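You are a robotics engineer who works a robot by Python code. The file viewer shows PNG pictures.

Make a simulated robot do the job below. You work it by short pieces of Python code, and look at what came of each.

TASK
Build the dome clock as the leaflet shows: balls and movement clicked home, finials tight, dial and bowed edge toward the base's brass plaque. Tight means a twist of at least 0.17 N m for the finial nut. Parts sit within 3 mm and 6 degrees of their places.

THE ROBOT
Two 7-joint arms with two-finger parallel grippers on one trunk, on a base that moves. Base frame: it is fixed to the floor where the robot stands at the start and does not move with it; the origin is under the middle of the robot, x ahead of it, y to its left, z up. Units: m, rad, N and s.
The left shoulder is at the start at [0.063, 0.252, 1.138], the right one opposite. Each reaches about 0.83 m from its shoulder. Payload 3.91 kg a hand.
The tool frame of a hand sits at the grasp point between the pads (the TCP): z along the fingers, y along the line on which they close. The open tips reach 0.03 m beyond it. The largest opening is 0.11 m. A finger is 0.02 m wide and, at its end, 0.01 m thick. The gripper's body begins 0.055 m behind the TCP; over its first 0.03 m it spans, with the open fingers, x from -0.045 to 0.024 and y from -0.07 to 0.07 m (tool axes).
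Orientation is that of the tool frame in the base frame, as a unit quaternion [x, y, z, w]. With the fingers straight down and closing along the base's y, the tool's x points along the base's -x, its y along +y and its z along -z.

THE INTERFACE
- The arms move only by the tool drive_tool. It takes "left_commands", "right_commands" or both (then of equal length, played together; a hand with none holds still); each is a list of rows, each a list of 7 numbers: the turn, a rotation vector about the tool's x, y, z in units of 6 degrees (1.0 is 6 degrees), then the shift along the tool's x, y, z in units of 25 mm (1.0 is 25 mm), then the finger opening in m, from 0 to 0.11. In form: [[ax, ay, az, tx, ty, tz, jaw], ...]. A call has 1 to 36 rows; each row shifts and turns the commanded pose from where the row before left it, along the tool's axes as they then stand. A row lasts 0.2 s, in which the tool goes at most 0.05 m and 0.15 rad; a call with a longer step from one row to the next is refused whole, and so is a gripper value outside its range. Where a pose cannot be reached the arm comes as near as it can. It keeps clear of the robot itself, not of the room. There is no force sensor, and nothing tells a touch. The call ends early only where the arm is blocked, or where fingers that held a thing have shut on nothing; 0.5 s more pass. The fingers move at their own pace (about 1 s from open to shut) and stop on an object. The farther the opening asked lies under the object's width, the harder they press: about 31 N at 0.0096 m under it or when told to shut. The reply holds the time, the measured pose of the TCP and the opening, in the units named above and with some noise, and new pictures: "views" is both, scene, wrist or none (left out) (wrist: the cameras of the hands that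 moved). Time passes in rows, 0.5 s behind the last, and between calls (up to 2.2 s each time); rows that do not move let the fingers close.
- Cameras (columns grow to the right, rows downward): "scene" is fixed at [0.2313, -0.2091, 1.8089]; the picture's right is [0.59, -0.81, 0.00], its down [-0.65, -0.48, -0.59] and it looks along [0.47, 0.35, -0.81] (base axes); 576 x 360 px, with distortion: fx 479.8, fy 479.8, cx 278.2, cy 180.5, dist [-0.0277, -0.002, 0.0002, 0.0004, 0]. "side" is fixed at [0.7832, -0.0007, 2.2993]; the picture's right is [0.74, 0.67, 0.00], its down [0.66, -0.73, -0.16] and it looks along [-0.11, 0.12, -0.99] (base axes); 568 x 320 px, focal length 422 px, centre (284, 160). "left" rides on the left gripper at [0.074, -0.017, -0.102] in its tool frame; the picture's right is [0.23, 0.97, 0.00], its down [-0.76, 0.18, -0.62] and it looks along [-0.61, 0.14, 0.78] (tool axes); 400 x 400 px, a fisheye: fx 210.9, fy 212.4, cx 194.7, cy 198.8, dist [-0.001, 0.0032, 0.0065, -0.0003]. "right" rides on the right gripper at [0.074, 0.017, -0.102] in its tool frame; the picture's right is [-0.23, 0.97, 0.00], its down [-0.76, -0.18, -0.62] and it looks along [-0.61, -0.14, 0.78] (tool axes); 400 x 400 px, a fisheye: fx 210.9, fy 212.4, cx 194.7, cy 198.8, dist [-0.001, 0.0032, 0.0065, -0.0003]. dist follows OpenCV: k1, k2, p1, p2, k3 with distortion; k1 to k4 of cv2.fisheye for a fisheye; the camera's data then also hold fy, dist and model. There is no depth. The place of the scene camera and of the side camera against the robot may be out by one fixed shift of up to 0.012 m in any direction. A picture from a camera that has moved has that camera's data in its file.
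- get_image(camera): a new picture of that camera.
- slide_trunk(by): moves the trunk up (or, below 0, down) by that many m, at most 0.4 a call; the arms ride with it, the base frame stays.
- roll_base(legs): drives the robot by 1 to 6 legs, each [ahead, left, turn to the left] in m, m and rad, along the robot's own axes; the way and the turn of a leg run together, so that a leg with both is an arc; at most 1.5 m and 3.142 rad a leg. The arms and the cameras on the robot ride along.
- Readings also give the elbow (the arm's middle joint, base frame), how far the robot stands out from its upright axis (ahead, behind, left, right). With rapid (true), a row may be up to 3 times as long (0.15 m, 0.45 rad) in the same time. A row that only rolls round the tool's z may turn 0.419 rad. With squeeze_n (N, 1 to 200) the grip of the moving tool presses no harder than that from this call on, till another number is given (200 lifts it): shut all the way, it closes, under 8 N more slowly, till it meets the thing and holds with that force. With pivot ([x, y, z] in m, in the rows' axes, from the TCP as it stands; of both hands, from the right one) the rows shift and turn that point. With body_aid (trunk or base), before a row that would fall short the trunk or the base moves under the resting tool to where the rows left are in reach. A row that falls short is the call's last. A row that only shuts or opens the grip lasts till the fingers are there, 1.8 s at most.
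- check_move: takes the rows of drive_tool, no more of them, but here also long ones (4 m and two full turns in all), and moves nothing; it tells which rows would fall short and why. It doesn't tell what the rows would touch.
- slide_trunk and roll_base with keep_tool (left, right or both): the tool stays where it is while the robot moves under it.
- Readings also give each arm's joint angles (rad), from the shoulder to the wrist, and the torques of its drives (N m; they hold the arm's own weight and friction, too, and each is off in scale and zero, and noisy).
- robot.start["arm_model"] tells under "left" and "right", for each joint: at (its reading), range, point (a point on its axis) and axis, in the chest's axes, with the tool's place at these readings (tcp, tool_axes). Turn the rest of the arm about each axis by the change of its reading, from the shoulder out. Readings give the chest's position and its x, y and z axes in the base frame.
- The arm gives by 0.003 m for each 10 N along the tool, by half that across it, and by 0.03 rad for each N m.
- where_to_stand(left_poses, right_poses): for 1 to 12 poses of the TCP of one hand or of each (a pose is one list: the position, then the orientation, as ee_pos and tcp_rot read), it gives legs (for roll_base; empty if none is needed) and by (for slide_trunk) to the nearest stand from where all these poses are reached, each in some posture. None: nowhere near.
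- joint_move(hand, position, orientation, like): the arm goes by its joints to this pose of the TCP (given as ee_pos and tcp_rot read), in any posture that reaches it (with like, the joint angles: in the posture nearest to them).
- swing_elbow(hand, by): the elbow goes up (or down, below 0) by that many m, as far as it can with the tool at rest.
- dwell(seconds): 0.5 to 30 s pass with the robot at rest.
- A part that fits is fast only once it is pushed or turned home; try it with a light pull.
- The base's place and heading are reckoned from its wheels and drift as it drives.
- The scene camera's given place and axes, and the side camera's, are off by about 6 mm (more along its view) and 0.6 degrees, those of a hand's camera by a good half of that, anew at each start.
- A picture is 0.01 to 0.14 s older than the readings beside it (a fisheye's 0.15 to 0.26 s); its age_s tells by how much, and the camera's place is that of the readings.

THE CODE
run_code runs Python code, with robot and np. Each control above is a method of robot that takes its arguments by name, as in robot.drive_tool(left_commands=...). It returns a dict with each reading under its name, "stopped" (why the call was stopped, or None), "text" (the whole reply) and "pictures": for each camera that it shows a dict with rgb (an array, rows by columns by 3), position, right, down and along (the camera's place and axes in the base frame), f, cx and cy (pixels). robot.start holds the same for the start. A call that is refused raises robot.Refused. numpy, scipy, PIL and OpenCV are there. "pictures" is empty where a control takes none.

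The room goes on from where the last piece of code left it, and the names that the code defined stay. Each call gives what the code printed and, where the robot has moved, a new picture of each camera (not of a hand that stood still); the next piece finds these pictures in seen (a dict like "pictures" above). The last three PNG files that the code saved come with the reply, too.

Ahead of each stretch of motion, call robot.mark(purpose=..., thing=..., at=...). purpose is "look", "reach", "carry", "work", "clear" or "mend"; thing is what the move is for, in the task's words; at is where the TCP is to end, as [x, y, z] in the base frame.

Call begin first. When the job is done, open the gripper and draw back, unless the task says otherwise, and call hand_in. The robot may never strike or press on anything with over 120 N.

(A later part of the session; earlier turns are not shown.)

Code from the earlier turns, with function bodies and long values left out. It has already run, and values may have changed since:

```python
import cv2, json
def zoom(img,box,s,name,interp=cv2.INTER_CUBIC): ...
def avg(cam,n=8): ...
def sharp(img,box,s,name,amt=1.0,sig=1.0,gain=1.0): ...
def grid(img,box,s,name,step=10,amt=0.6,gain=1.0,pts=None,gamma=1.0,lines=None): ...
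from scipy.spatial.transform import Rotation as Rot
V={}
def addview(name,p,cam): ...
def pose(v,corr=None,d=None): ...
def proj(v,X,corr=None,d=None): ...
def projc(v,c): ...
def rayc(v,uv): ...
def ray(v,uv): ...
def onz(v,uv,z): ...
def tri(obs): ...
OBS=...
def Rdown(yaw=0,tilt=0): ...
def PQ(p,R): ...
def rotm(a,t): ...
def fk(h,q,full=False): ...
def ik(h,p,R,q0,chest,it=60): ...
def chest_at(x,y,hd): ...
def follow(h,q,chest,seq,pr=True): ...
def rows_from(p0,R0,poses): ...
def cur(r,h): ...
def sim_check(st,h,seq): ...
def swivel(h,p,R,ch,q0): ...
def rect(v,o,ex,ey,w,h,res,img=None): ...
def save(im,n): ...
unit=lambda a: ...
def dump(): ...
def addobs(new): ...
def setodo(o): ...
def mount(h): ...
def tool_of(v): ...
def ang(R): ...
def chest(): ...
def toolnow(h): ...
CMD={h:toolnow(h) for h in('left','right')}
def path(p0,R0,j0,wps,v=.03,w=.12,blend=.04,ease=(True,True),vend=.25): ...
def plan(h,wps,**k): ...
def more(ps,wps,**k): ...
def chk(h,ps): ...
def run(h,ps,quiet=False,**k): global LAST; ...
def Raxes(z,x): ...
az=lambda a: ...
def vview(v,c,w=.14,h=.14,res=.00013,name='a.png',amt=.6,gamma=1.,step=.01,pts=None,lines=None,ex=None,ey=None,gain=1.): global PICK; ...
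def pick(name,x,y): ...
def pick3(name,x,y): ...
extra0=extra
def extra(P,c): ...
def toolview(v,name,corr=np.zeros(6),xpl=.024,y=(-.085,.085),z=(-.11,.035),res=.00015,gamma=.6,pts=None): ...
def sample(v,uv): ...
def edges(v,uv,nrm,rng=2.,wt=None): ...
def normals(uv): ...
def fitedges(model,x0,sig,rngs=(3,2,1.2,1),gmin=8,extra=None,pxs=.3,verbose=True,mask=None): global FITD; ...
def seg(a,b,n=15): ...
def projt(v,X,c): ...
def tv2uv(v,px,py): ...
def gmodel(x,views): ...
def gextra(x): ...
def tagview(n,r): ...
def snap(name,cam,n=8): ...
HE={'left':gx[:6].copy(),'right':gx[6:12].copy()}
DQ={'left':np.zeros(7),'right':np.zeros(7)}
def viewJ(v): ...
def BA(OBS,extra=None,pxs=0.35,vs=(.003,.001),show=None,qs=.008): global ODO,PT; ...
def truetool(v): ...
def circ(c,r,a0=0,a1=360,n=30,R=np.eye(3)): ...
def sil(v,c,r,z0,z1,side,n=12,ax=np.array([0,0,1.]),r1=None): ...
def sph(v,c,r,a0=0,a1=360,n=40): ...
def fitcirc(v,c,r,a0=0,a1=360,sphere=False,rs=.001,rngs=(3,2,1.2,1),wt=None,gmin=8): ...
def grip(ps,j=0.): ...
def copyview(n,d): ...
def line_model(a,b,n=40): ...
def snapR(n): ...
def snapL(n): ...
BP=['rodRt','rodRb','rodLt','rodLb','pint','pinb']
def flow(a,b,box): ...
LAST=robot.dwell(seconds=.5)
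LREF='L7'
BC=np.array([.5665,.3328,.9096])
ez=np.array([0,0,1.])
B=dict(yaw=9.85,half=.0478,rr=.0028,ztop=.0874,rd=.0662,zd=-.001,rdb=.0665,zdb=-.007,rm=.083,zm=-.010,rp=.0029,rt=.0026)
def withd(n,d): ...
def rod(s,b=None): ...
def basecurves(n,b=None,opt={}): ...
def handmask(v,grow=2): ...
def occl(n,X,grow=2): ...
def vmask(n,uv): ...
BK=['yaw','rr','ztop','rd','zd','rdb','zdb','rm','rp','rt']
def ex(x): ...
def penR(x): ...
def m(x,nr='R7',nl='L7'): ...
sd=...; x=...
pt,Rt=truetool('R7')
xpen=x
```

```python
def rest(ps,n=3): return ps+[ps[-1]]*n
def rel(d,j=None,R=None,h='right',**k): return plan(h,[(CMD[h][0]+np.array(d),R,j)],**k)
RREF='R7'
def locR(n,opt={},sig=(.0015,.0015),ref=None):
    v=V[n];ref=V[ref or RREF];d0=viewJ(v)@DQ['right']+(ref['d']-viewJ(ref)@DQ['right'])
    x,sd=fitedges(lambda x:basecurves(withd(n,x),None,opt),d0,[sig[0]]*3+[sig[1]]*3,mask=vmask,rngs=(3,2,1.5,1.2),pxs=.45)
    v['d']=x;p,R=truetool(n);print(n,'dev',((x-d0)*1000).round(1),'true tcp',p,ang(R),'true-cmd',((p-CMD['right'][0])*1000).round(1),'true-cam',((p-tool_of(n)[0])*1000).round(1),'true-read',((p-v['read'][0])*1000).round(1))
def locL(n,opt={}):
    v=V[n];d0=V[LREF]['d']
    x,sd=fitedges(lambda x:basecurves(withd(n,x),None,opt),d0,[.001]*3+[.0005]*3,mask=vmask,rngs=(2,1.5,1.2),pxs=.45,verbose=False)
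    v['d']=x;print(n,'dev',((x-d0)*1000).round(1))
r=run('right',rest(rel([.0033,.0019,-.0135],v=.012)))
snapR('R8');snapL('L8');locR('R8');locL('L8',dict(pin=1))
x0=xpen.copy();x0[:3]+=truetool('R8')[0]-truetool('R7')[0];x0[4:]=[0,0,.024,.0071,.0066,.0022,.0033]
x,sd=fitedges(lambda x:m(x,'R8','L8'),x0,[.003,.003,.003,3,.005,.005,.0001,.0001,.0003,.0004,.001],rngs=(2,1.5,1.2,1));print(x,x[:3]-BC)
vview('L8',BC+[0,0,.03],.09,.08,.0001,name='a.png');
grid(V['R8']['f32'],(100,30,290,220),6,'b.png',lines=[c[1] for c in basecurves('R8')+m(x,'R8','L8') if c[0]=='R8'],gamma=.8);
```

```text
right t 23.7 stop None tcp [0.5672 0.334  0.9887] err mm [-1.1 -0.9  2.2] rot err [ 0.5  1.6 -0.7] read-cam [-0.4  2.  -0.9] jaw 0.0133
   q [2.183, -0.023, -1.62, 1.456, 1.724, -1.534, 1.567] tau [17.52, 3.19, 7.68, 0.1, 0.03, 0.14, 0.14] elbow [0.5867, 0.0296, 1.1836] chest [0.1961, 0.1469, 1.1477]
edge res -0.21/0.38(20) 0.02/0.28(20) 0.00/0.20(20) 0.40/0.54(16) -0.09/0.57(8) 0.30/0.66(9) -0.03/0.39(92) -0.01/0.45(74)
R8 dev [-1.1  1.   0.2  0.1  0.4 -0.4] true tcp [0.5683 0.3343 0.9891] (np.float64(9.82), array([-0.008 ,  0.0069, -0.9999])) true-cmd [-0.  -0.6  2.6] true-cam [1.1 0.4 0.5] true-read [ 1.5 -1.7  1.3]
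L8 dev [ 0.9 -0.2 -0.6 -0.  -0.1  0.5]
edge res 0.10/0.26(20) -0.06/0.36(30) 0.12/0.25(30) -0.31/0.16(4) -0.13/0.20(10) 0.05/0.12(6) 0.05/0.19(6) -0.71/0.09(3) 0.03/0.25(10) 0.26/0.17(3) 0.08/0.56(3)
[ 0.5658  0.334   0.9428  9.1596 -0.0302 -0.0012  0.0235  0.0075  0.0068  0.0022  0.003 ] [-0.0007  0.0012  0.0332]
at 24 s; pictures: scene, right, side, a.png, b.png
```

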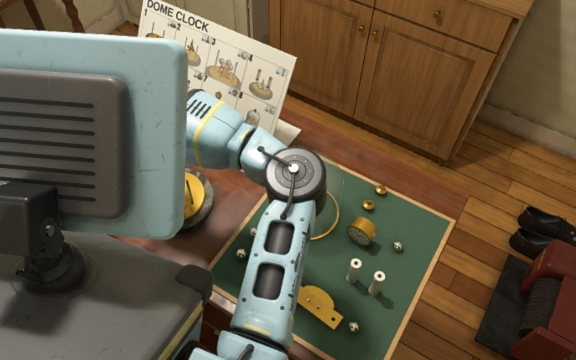

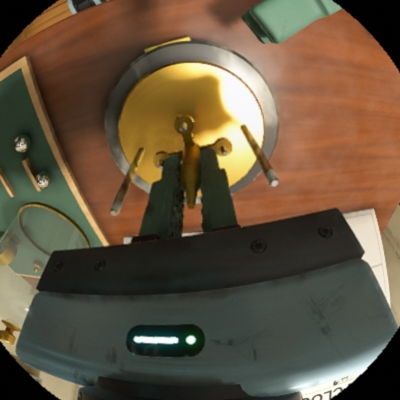

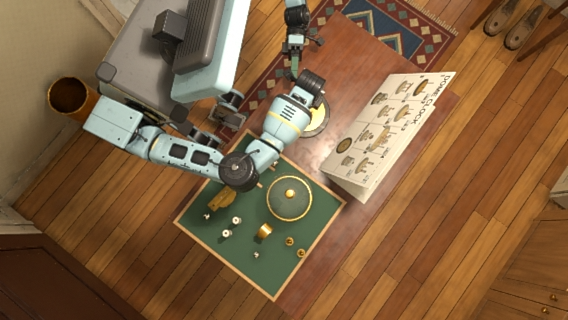

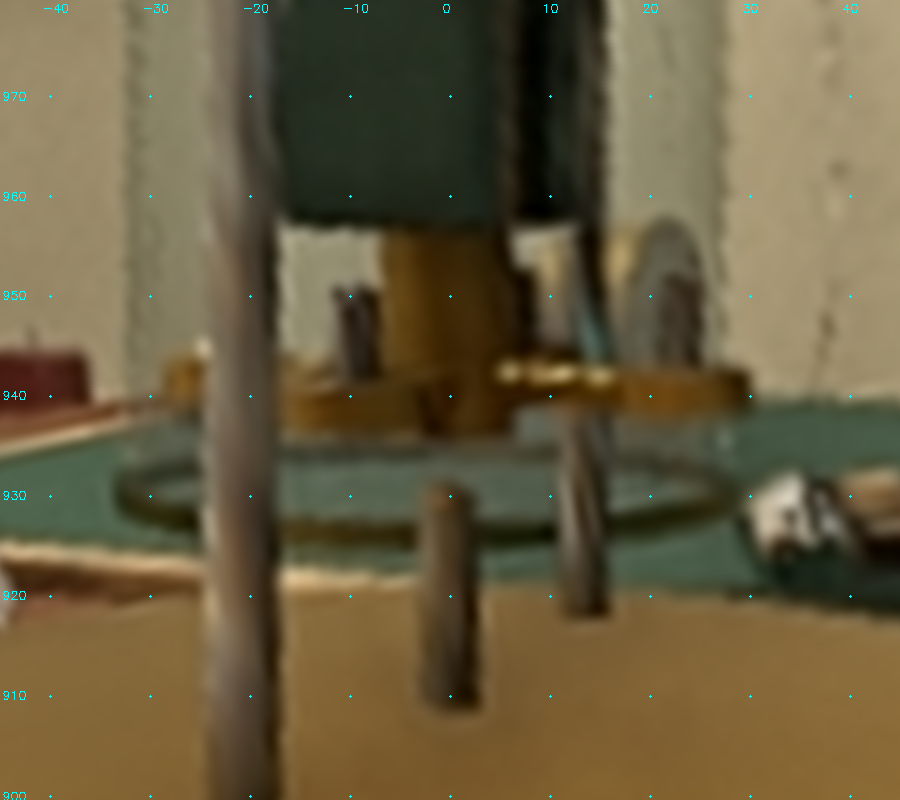

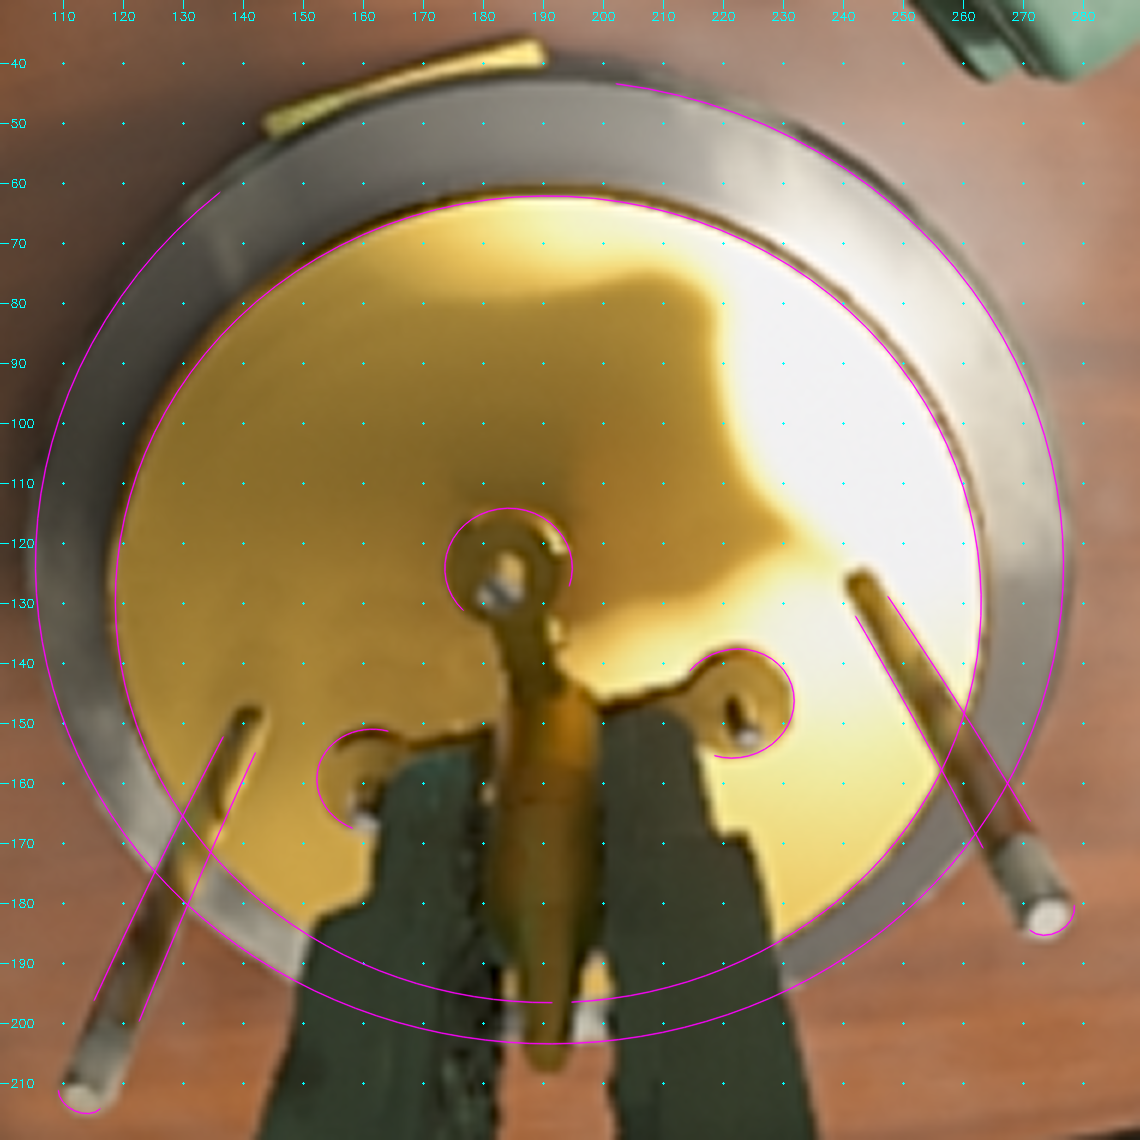

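```python
c=CMD['right'][0]
r=run('right',rest(plan('right',[(c+[.0007,-.0011,-.002],None,None),(c+[.0007,-.0011,-.011],None,None)],v=.005,blend=0),2))
snapR('R9');snapL('L9');locR('R9');locL('L9')
vview('L9',BC+[0,0,.03],.09,.08,.0001,name='a.png');
print(flow('R8','R9',(170,108,198,140)),flow('R8','R9',(212,134,236,158)))
```

```text
right t 25.2 stop None tcp [0.5675 0.3324 0.976 ] err mm [-1.5 -1.4  0.5] rot err [-1.7  4.9 -0.4] read-cam [ 1.   3.3 -0. ] jaw 0.0133
   q [2.162, -0.021, -1.632, 1.454, 1.709, -1.524, 1.564] tau [16.72, 2.58, 7.65, -0.68, -0.45, 0.42, 0.12] elbow [0.5854, 0.0292, 1.1759] chest [0.1958, 0.1467, 1.1477]
edge res -0.08/0.38(20) -0.01/0.24(19) 0.11/0.20(20) -0.01/0.53(18) 0.08/0.44(9) -0.01/0.30(9) 0.01/0.32(91) -0.06/0.38(73)
R9 dev [-2.1  0.6 -0.7  0.8  1.3 -0.8] true tcp [0.5693 0.3334 0.9774] (np.float64(9.86), array([-0.0104,  0.0037, -0.9999])) true-cmd [ 0.3 -0.4  1.9] true-cam [1.8 1.  1.4] true-read [ 0.8 -2.3  1.4]
L9 dev [ 0.6 -0.4  0.1 -0.   0.2  0.5]
(0.676, array([-0.01,  0.25]), 0.0176) (0.826, array([-0.22, -0.12]), 0.0807)
at 25 s; pictures: scene, right, side, a.png
```

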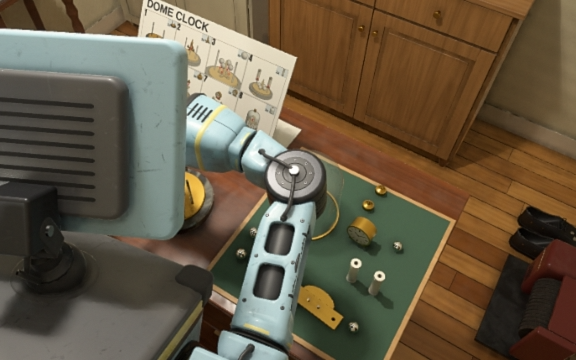

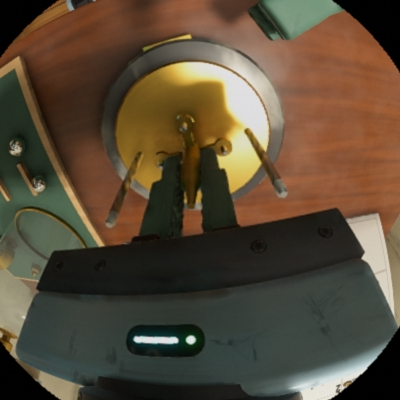

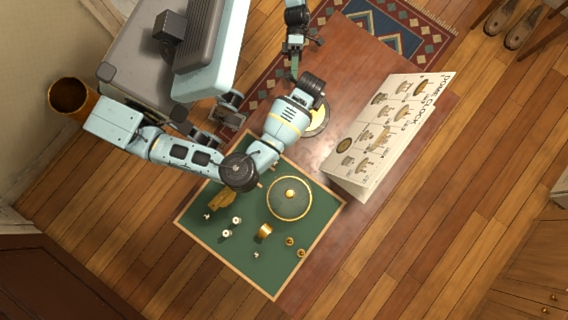

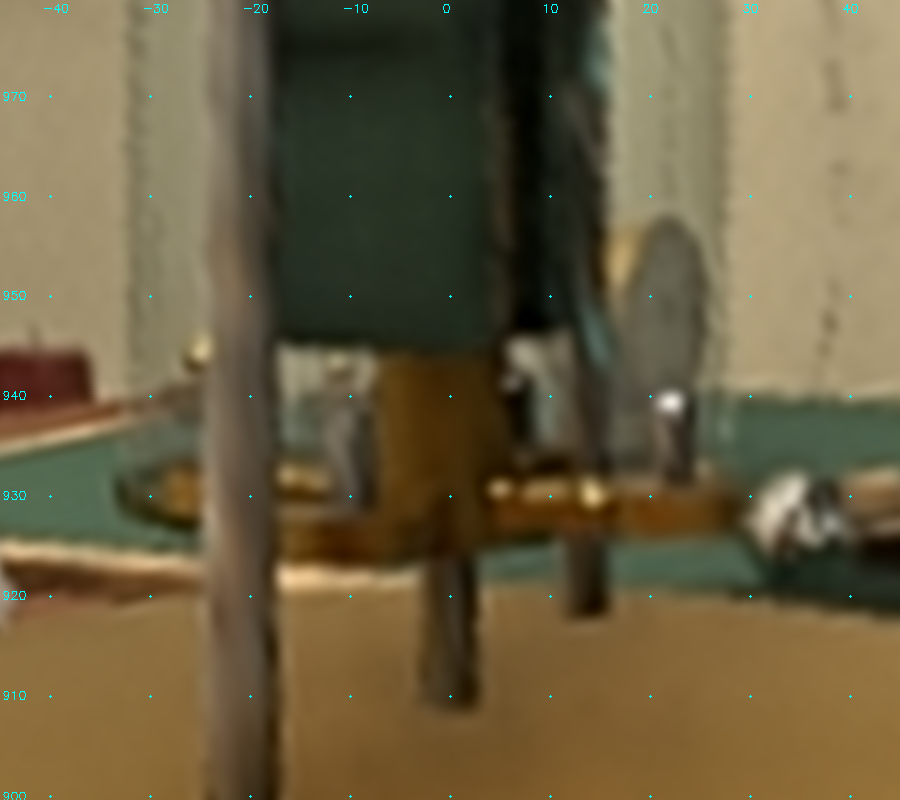

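```python
def wrench(r,ref,h='right',at=.03):
    q=np.array(r[h+'_joint angles']);p,R,ps,ax=fk(h,q,True);cR=chest()[1];p=p+at*R[:,2]
    dt=np.array(r[h+'_joint torques'])-ref;J=np.cross(ax,p-ps);w=1/np.array([.6,.6,.3,.3,.06,.08,.05])
    F=np.linalg.lstsq(J*w[:,None],-dt*w,rcond=None)[0];return (cR@F).round(1)
print(wrench(LAST,V['R8']['tau']))
r=run('right',rest(rel([-.0004,0,-.012],v=.006),2));print(wrench(r,V['R8']['tau']))
snapR('R10');snapL('L10');locR('R10');locL('L10')
vview('L10',BC+[0,0,.03],.09,.08,.0001,name='a.png');
```

```text
[-1.9 -1.8  1.3]
right t 26.7 stop None tcp [0.567  0.3334 0.9628] err mm [-1.6 -0.4 -0.7] rot err [ 0.1  4.  -2.4] read-cam [-0.5  1.5  1.1] jaw 0.0133
   q [2.145, -0.019, -1.646, 1.464, 1.688, -1.504, 1.571] tau [17.02, 2.33, 8.0, 0.2, 0.03, 0.21, 0.14] elbow [0.5904, 0.0284, 1.1696] chest [0.1961, 0.1469, 1.1477]
[ 0.2 -0.4 -0.1]
edge res -0.16/0.41(20) -0.11/0.30(20) 0.15/0.24(20) 0.22/0.62(17) 0.10/0.33(9) -0.34/0.25(5) 0.02/0.29(92) -0.04/0.42(78)
R10 dev [-6.   0.6 -1.4 -0.4  1.7 -1.7] true tcp [0.5689 0.3332 0.9655] (np.float64(9.78), array([-0.0057,  0.0049, -1.    ])) true-cmd [ 0.3 -0.6  2. ] true-cam [ 1.9 -0.2  2.7] true-read [ 2.4 -1.7  1.6]
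L10 dev [ 3.5 -0.1 -0.1 -0.2  0.3  0.8]
at 27 s; pictures: scene, right, side, a.png
```

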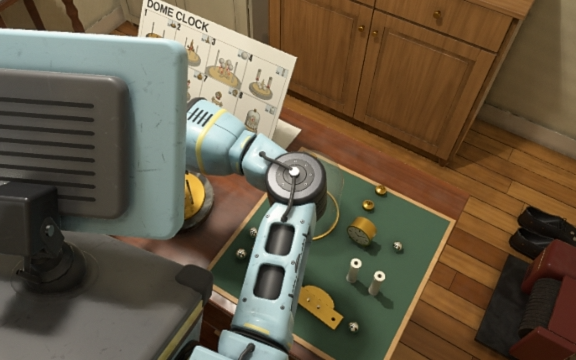

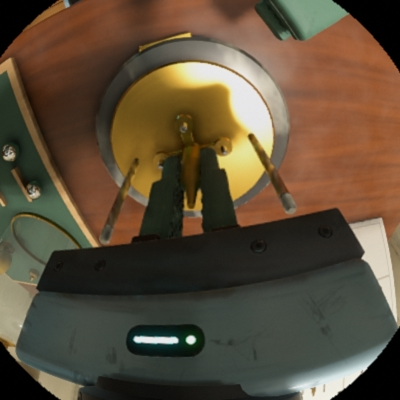

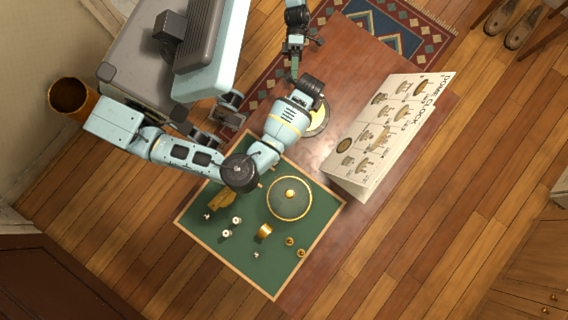

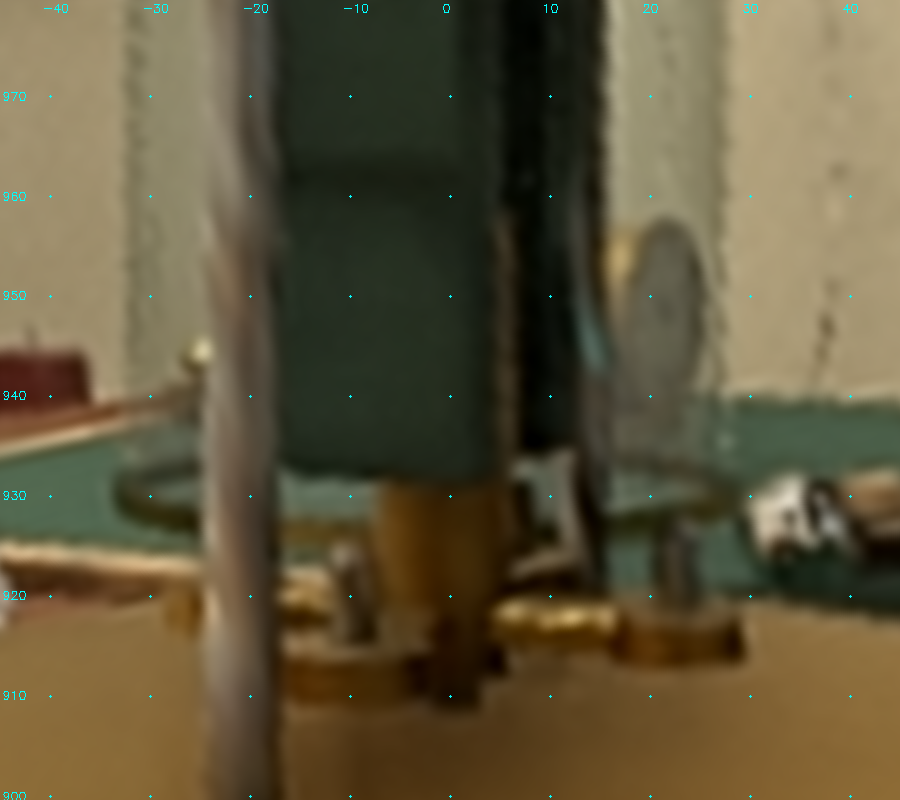

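```python
ps=rel([0,0,-.0032],R=Rdown(9.8),v=.005);r=run('right',ps);print(wrench(r,V['R8']['tau']))
OFF=np.array([.0005,-.0005,.002])
c=CMD['right'][0];gA=PT['ballA']*[1,1,0]+[0,0,.9225]-OFF
robot.mark(purpose="clear",thing="pendulum",at=[c[0],c[1],1.04])
ps=grip([(c,CMD['right'][1],0)],.032)[1:]
r=run('right',ps)
robot.mark(purpose="reach",thing="ball",at=gA.tolist())
ps=plan('right',[([c[0],c[1],1.055],None,.032),([gA[0],gA[1],1.04],None,.044),(gA,None,.044)],v=.035,blend=[.025,.07])
print(chk('right',ps))
r=run('right',rest(ps,2))
snapR('R11');snapL('L11');locL('L11')
vview('L11',BC+[0,0,.035],.09,.09,.0001,name='a.png');
grid(V['R11']['f32'],(130,100,260,220),9,'b.png',lines=[proj('R11',sph('R11',PT['ballA'],.011))],gamma=.7);
vview('L11',PT['ballA']+[0,0,.01],.14,.08,.00015,name='c.png',gamma=.7);
```

```text
right t 27.4 stop None tcp [0.5681 0.3333 0.9626] err mm [-0.5 -0.5  2.3] rot err [ 0.6  2.2 -0.1] read-cam [-2.1  0.5 -1. ] jaw 0.0133
   q [2.14, -0.019, -1.648, 1.464, 1.682, -1.503, 1.562] tau [16.71, 2.18, 7.64, 0.76, -0.07, 0.34, 0.13] elbow [0.5863, 0.0263, 1.1694] chest [0.1961, 0.1469, 1.1477]
[-0.  -1.1  1.4]
right t 27.9 stop None tcp [0.568  0.3333 0.9625] err mm [-0.6 -0.5  2.2] rot err [0.7 2.2 0.2] read-cam [-2.1  0.5 -1. ] jaw 0.0323
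   q [2.14, -0.019, -1.648, 1.464, 1.682, -1.503, 1.562] tau [16.67, 2.4, 8.15, 0.18, 0.03, 0.16, 0.12] elbow [0.5863, 0.0263, 1.1694] chest [0.1961, 0.1468, 1.1477]
(14, 'every row is in reach')
right t 31.2 stop None tcp [0.5453 0.1266 0.9217] err mm [-2.5 -0.4  1.2] rot err [ 3.   0.4 -0.2] read-cam [0.7 0.2 0.3] jaw 0.0431
   q [2.063, 0.599, -1.688, 2.189, 1.527, -1.471, 1.679] tau [14.84, 2.21, 7.21, 1.81, 0.04, 0.21, 0.14] elbow [0.5981, -0.1726, 1.1415] chest [0.1962, 0.1481, 1.1467]
L11 dev [ 0.6 -1.2 -0.7 -0.5 -1.2  1.4]
at 31 s; pictures: scene, right, side, a.png, b.png, c.png
```

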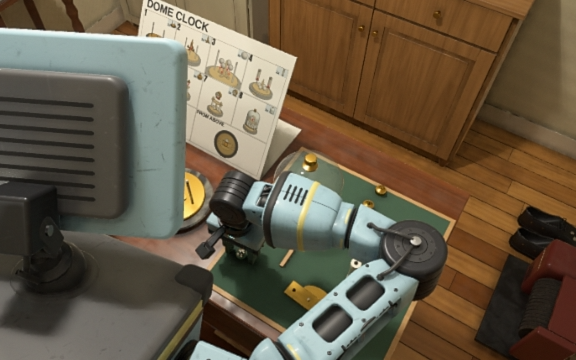

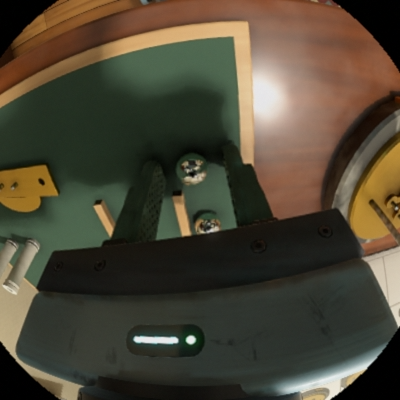

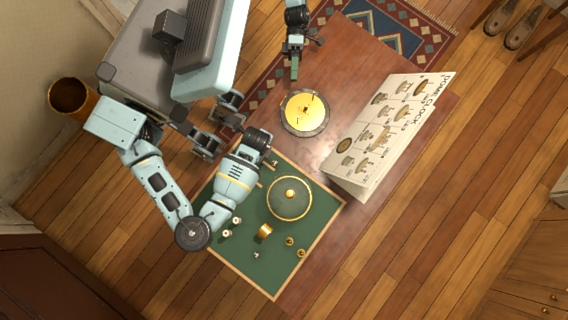

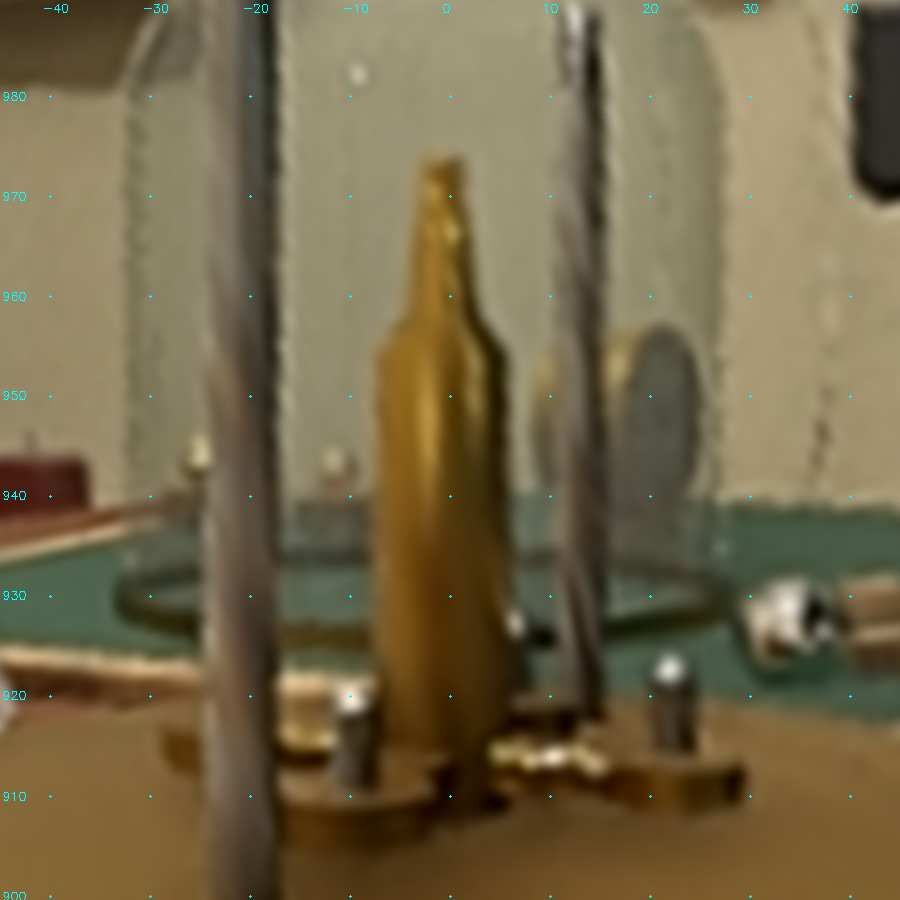

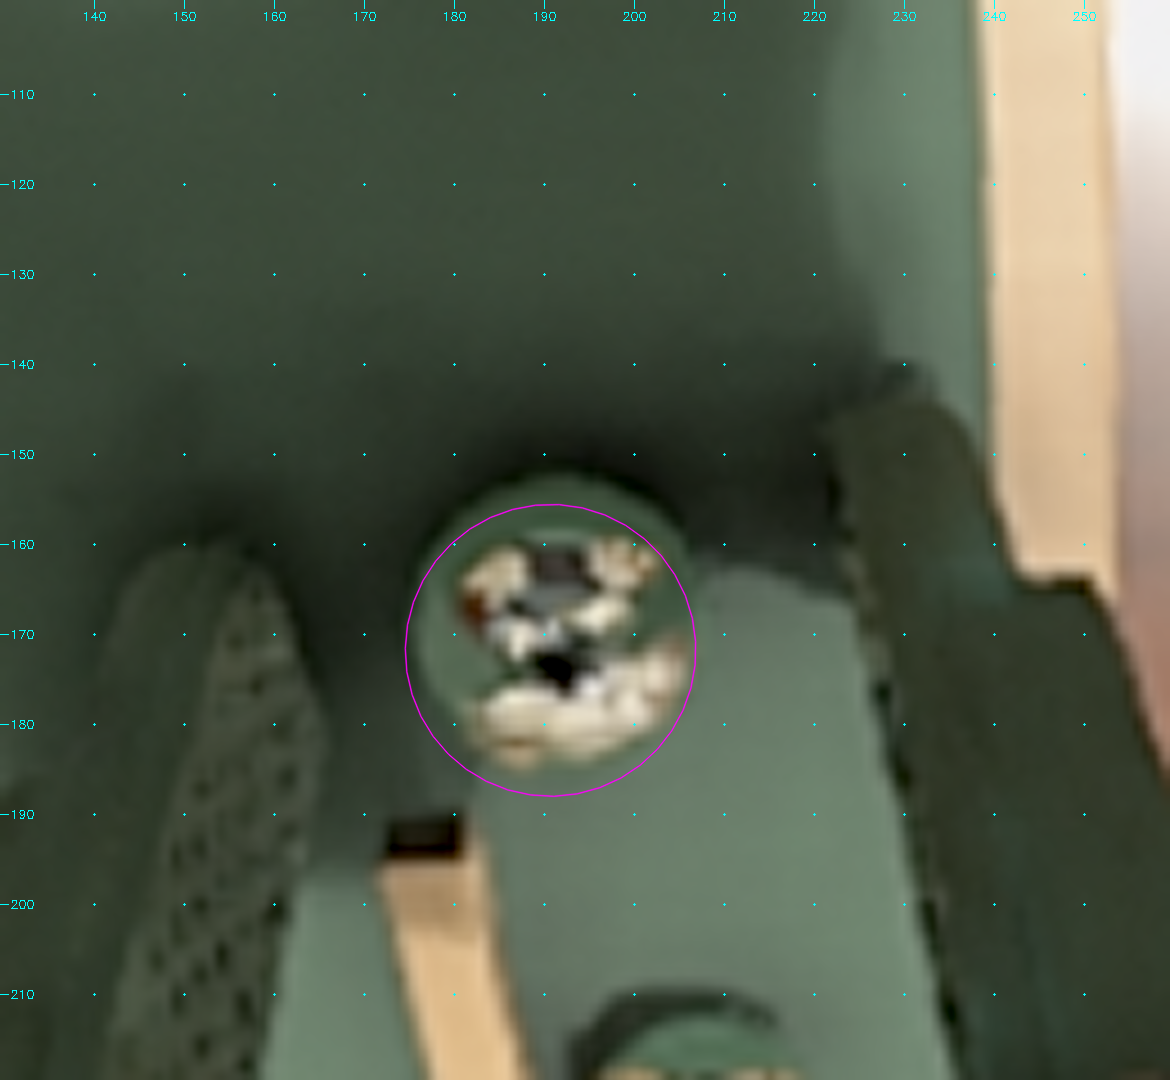

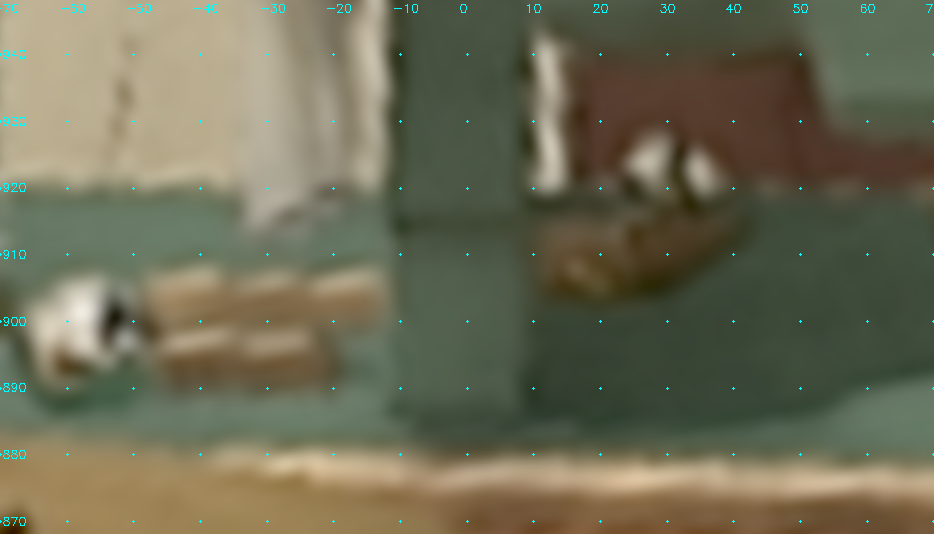

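```python
def toolray(v,uv):
    v=V[v];mp,mR=mount(v['cam']);c=HE[v['cam']];return mp+mR@c[3:],(mR@Rot.from_rotvec(c[:3]).as_matrix())@rayc(v,uv)
uv,rad=fitcirc('R11',PT['ballA']-[0,0,.002],.011,130,400,True,gmin=4);print(uv,rad)
p,R=truetool('R11');X=onz('R11',uv,.8962);print(p,X,R.T@(X-p))
grid(V['R11']['f32'],(160,140,225,200),14,'b.png',lines=[proj('R11',sph('R11',X,rad))],gamma=.6);
```

```text
[191.3708 168.1146] 0.01066608833966298
[0.5466 0.1275 0.9236] [0.5467 0.1271 0.8962] [ 0.0002 -0.0006  0.0274]
at 31 s; pictures: b.png
```

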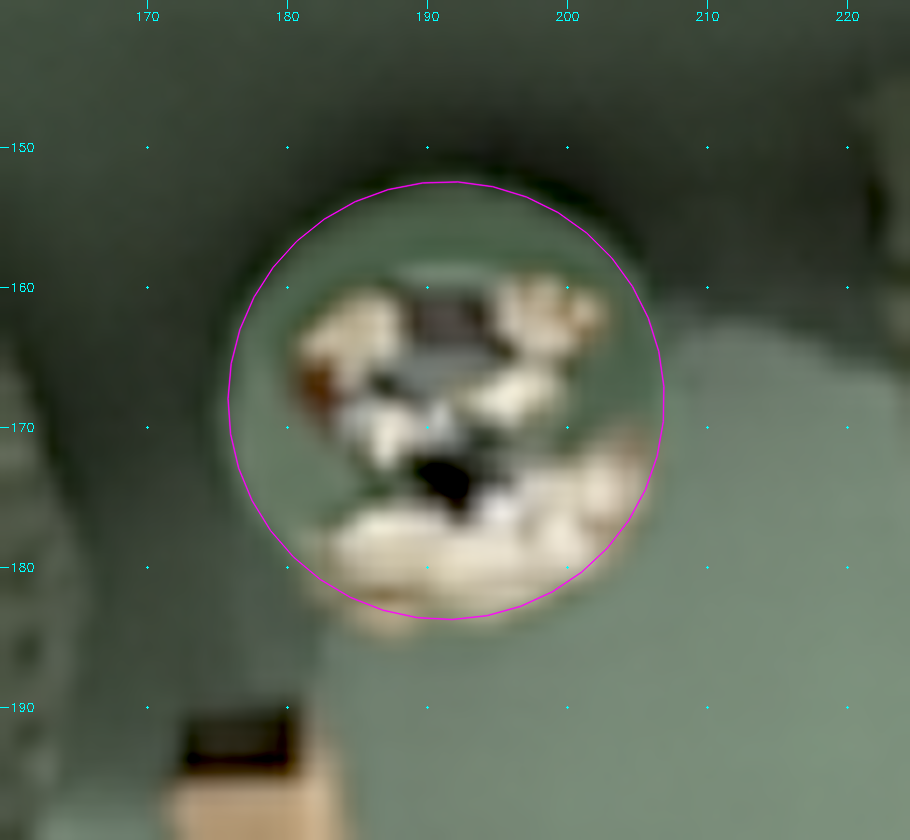

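```python
r=run('right',grip(rel([0,-.0003,-.002],j=.034,v=.01)))
c=CMD['right'][0];tip=BC+.024*az(189.5)
hov=np.array([tip[0]+.001,tip[1],.966])
robot.mark(purpose="carry",thing="ball",at=[tip[0],tip[1],.95])
if r['right_gripper_width']>.018:
    ps=plan('right',[([c[0],c[1],1.0],None,None),([hov[0]-.004,hov[1],1.005],None,None),(hov,None,None)],v=.035,blend=[.05,.03])
    r=run('right',rest(ps))
    snapR('R12');snapL('L12');locR('R12');locL('L12')
    vview('L12',BC+[0,0,.03],.1,.07,.0001,name='a.png');
    grid(V['R12']['f32'],(100,70,290,240),6,'b.png',lines=[c[1] for c in basecurves('R12')],gamma=.8);
```

```text
right t 32.1 stop None tcp [0.5461 0.1257 0.9191] err mm [-1.7 -1.   0.6] rot err [ 5.6  0.4 -2.3] read-cam [-0.7  1.5  1. ] jaw 0.0211
   q [2.058, 0.599, -1.691, 2.189, 1.522, -1.468, 1.679] tau [14.31, 1.38, 7.2, 1.54, 0.05, 0.19, 0.05] elbow [0.5993, -0.1743, 1.1415] chest [0.1963, 0.1481, 1.1467]
right t 35.0 stop None tcp [0.5438 0.3288 0.9657] err mm [-0.  -0.1 -0.3] rot err [ 2.7  1.5 -0.5] read-cam [-1.1  0.   0.1] jaw 0.021
   q [2.142, -0.009, -1.628, 1.557, 1.677, -1.513, 1.648] tau [15.97, 1.76, 7.62, 0.37, 0.08, 0.2, 0.11] elbow [0.5859, 0.0258, 1.1712] chest [0.1966, 0.1473, 1.1459]
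edge res -0.02/0.36(17) -0.12/0.29(17) - - - - 0.03/0.40(83) -0.11/0.53(66)
R12 dev [-1.   0.4  0.8 -1.9  0.4 -2. ] true tcp [0.544  0.3272 0.9673] (np.float64(10.28), array([-0.0081,  0.0091, -0.9999])) true-cmd [ 0.2 -1.7  1.3] true-cam [ 0.2 -1.6  1.7] true-read [ 1.3 -1.6  1.5]
L12 dev [ 0.1 -0.1 -3.3  0.2 -0.4  0.6]
at 35 s; pictures: scene, right, side, a.png, b.png
```

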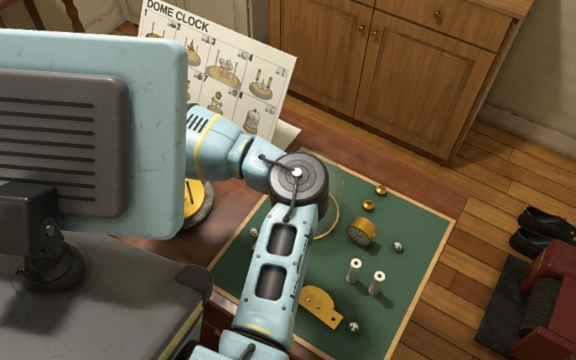

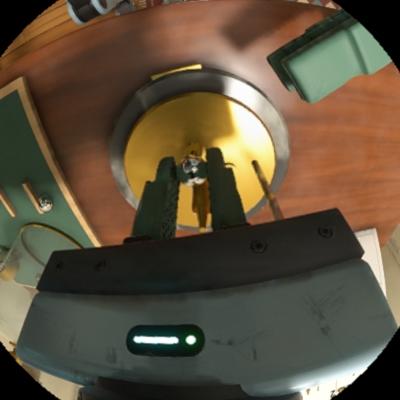

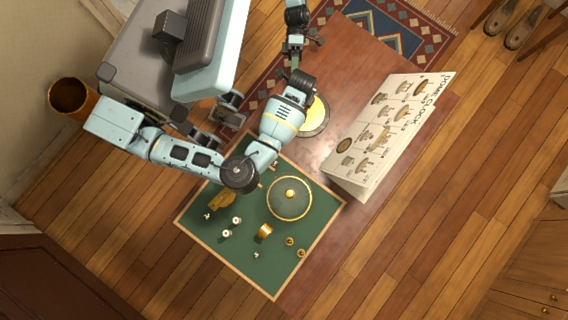

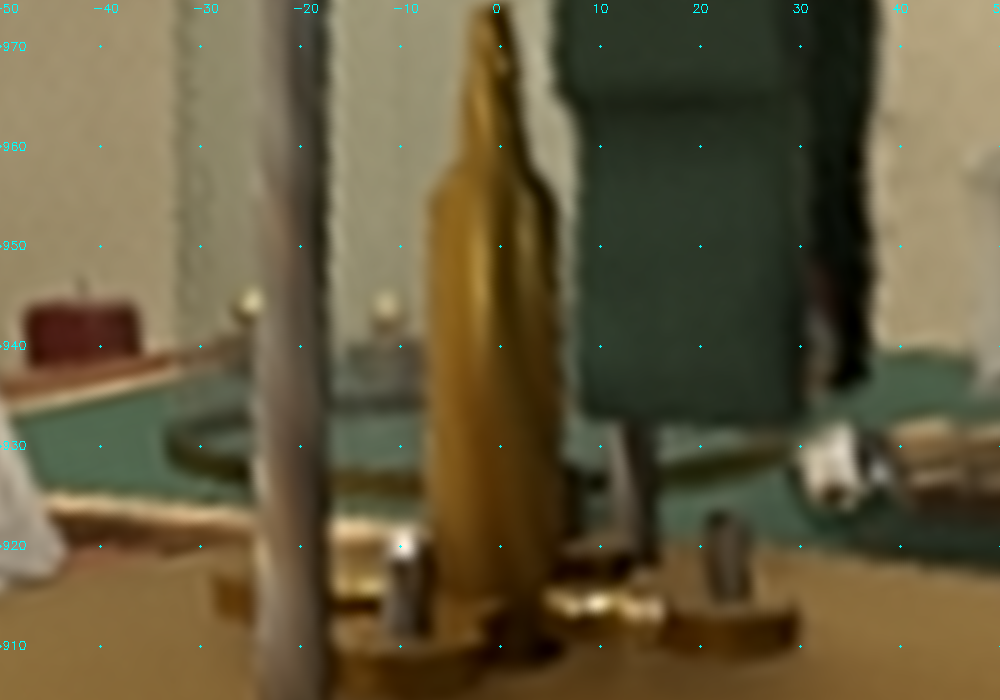

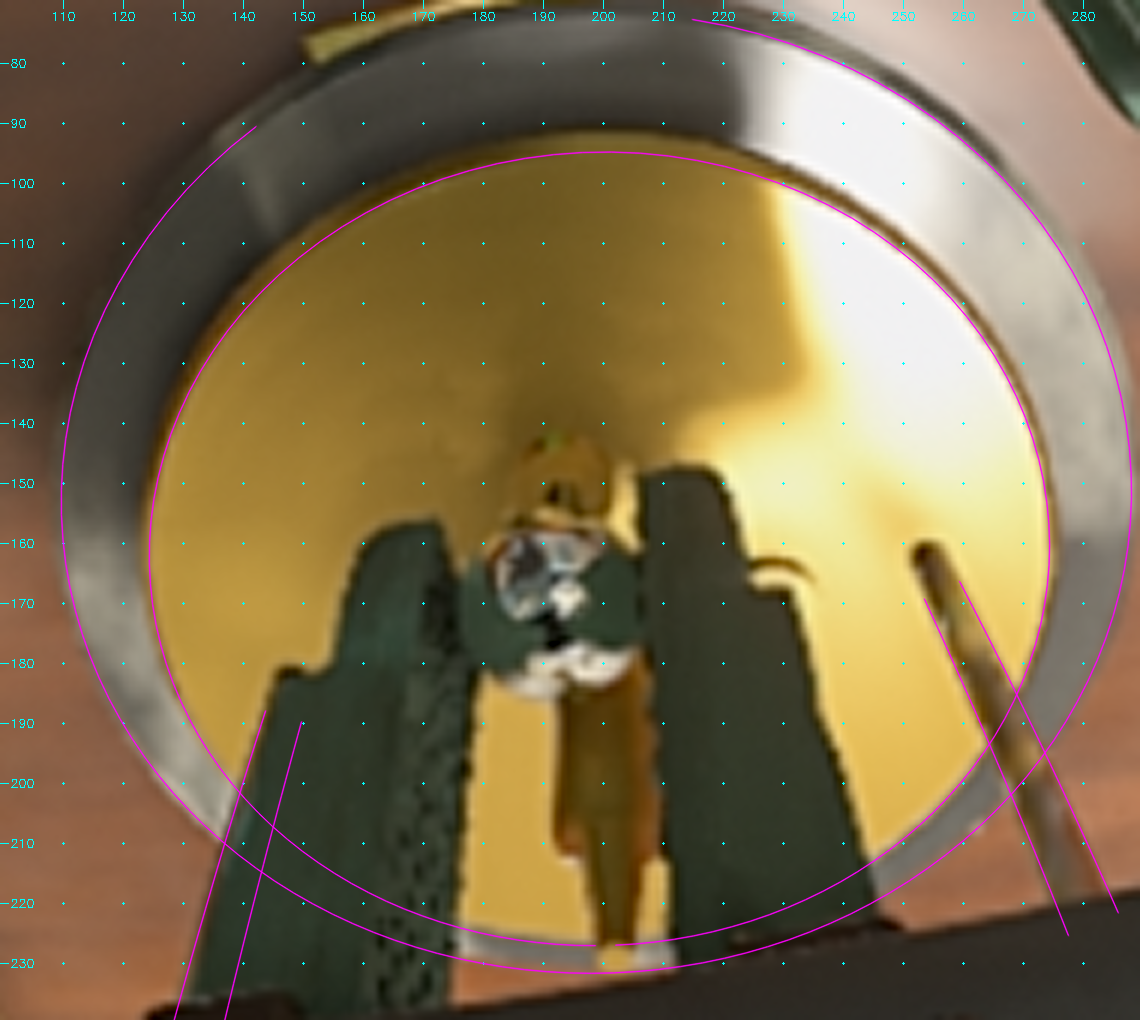

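```python
RB=.0105
p,R=truetool('R12');o,d=toolray('R12',(191.3,170.3));bt=o+d*(.025-o[2])/d[2];bw=p+R@bt;print(bt,bw)
ZD=BC[2]+.0058
fp=np.array([tip[0],tip[1],ZD])
grid(V['R12']['f32'],(165,133,220,193),16,'a.png',gamma=.8,step=5);
grid(V['R12']['f32'],(165,133,220,193),16,'b.png',gamma=.8,step=5,lines=[proj('R12',sph('R12',bw,RB)),proj('R12',circ(fp,.0073)),proj('R12',circ(fp,.0022)),proj('R12',seg(bw,bw-[0,0,.04]))]);
vview('L12',fp+[0,0,.018],.05,.055,.00006,name='c.png',step=.005,gamma=.6,lines=[sph('L12',bw,RB,-170,-100),sph('L12',bw,RB,60,120)],pts=[bw,fp]+[p+R@[a,b,.03] for a in(-.01,.01) for b in(-.02,-.0105,.0105,.02)]);
```

```text
[-0.0001 -0.0007  0.025 ] [0.544  0.3267 0.9423]
at 35 s; pictures: a.png, b.png, c.png
```

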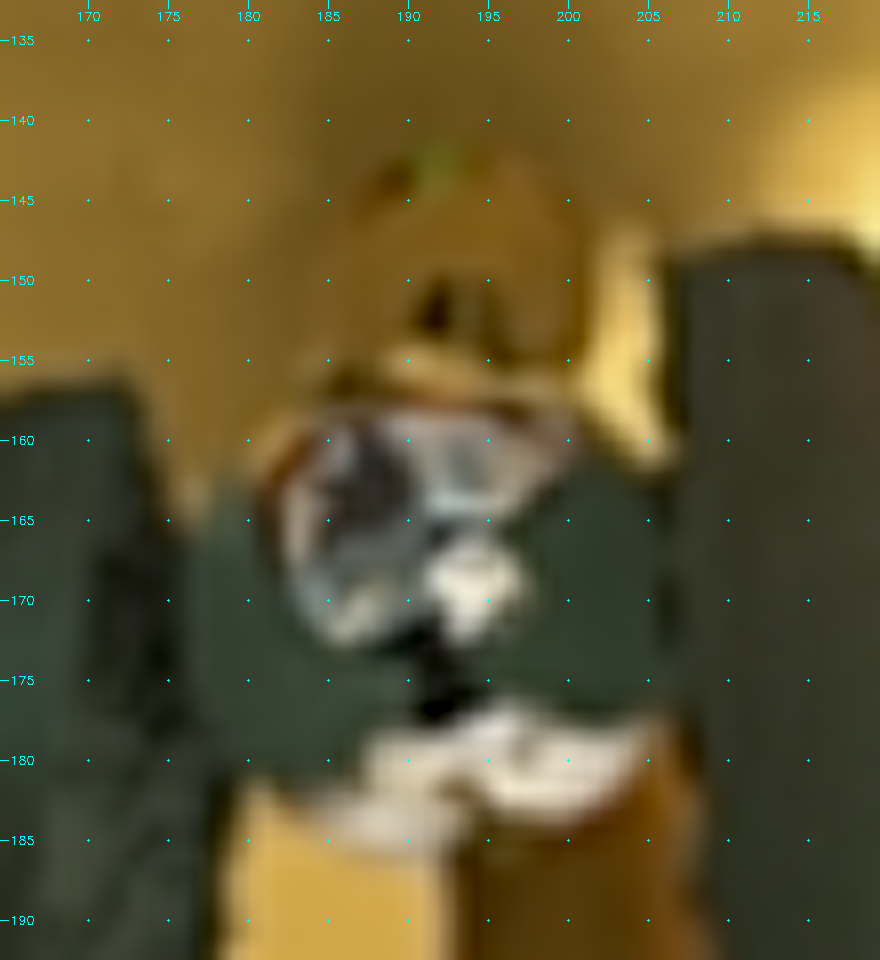

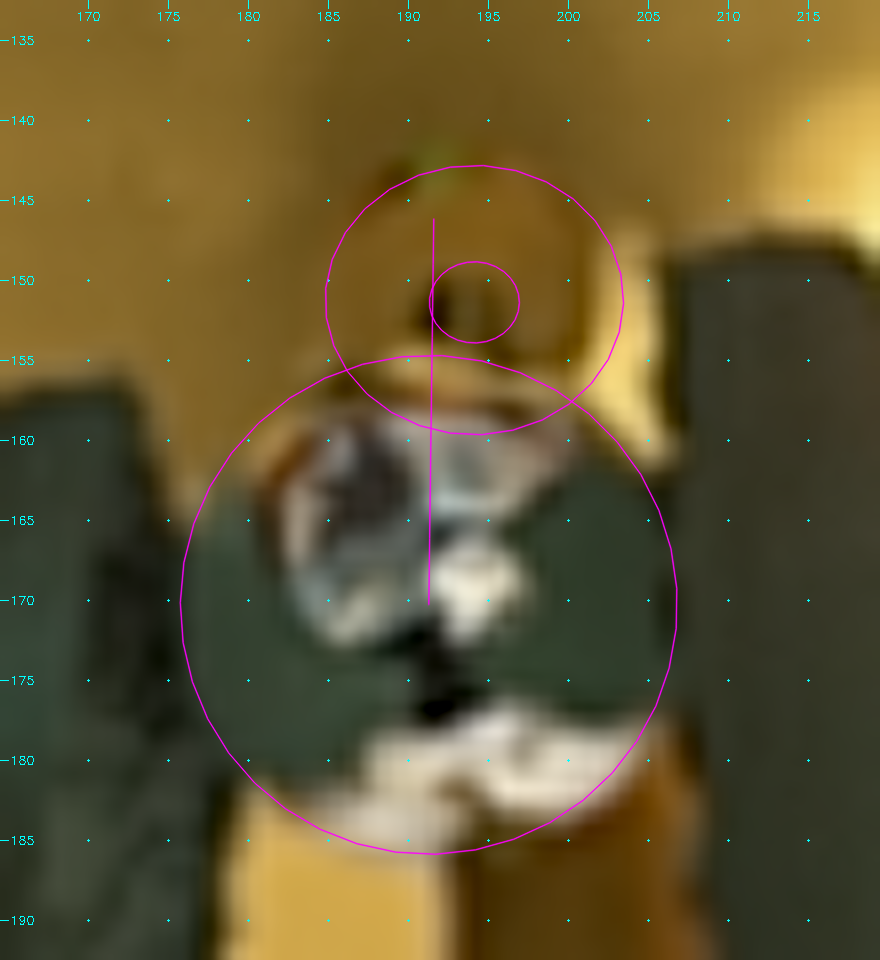

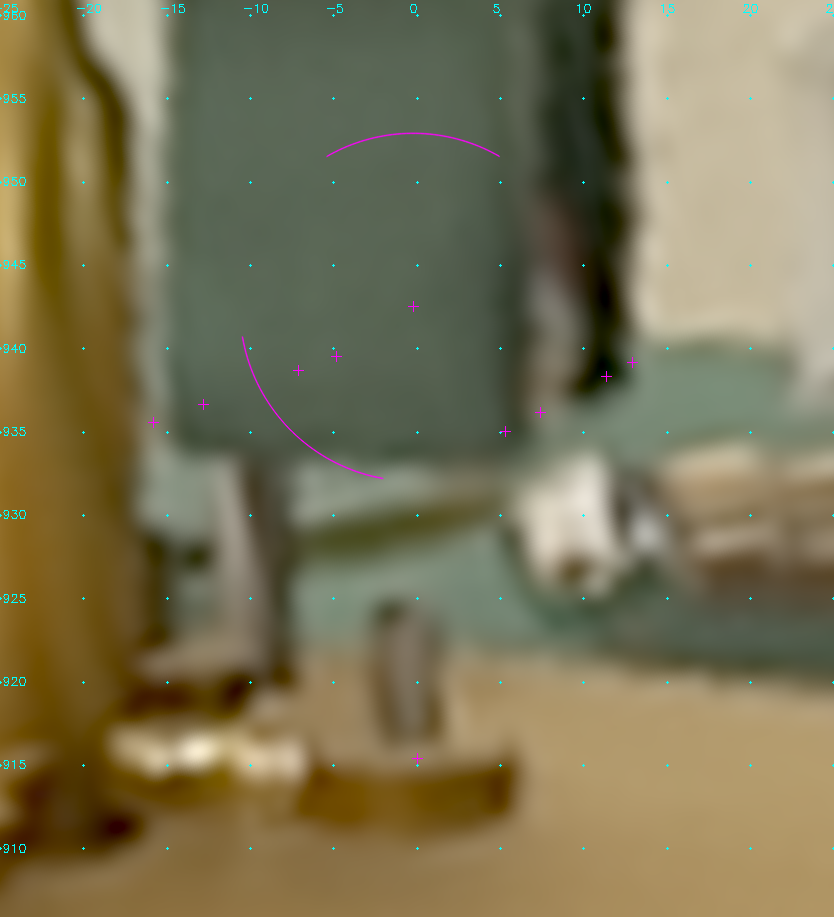

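```python
tau0=np.array(LAST['right_joint torques'])
c=CMD['right'][0];dd=np.array([-.0004,.0013,0])
r=run('right',rest(plan('right',[(c+dd+[0,0,-.003],None,None),(c+dd+[0,0,-.012],None,None)],v=.005,blend=0),2));print(wrench(r,tau0))
snapR('R13');snapL('L13');locR('R13');locL('L13')
vview('L13',fp+[0,0,.018],.07,.055,.00007,name='a.png',step=.005,gamma=.6);
grid(V['R13']['f32'],(160,133,225,198),14,'b.png',gamma=.8,step=5,lines=[proj('R12',sph('R12',bw,RB))]);
```

```text
right t 36.5 stop None tcp [0.542  0.3288 0.9544] err mm [-1.5 -1.3  0.4] rot err [ 1.8  3.1 -0.9] read-cam [-1.   1.2 -0.6] jaw 0.021
   q [2.122, -0.016, -1.642, 1.555, 1.658, -1.497, 1.651] tau [16.19, 1.47, 8.23, 0.24, 0.06, 0.22, 0.12] elbow [0.5868, 0.026, 1.1616] chest [0.1966, 0.1473, 1.1459]
[-0.  -0.2 -1.5]
edge res -0.09/0.42(13) -0.10/0.38(14) - - - - 0.02/0.33(68) -0.05/0.39(53)
R13 dev [-0.   0.8  4.1 -0.3  0.3 -1.4] true tcp [0.5424 0.329  0.9554] (np.float64(10.12), array([-0.0106,  0.0107, -0.9999])) true-cmd [-1.  -1.2  1.4] true-cam [0.4 0.1 1.1] true-read [ 1.4 -1.   1.6]
L13 dev [-0.1 -0.2 -0.3  0.  -0.1  0.2]
at 37 s; pictures: scene, right, side, a.png, b.png
```

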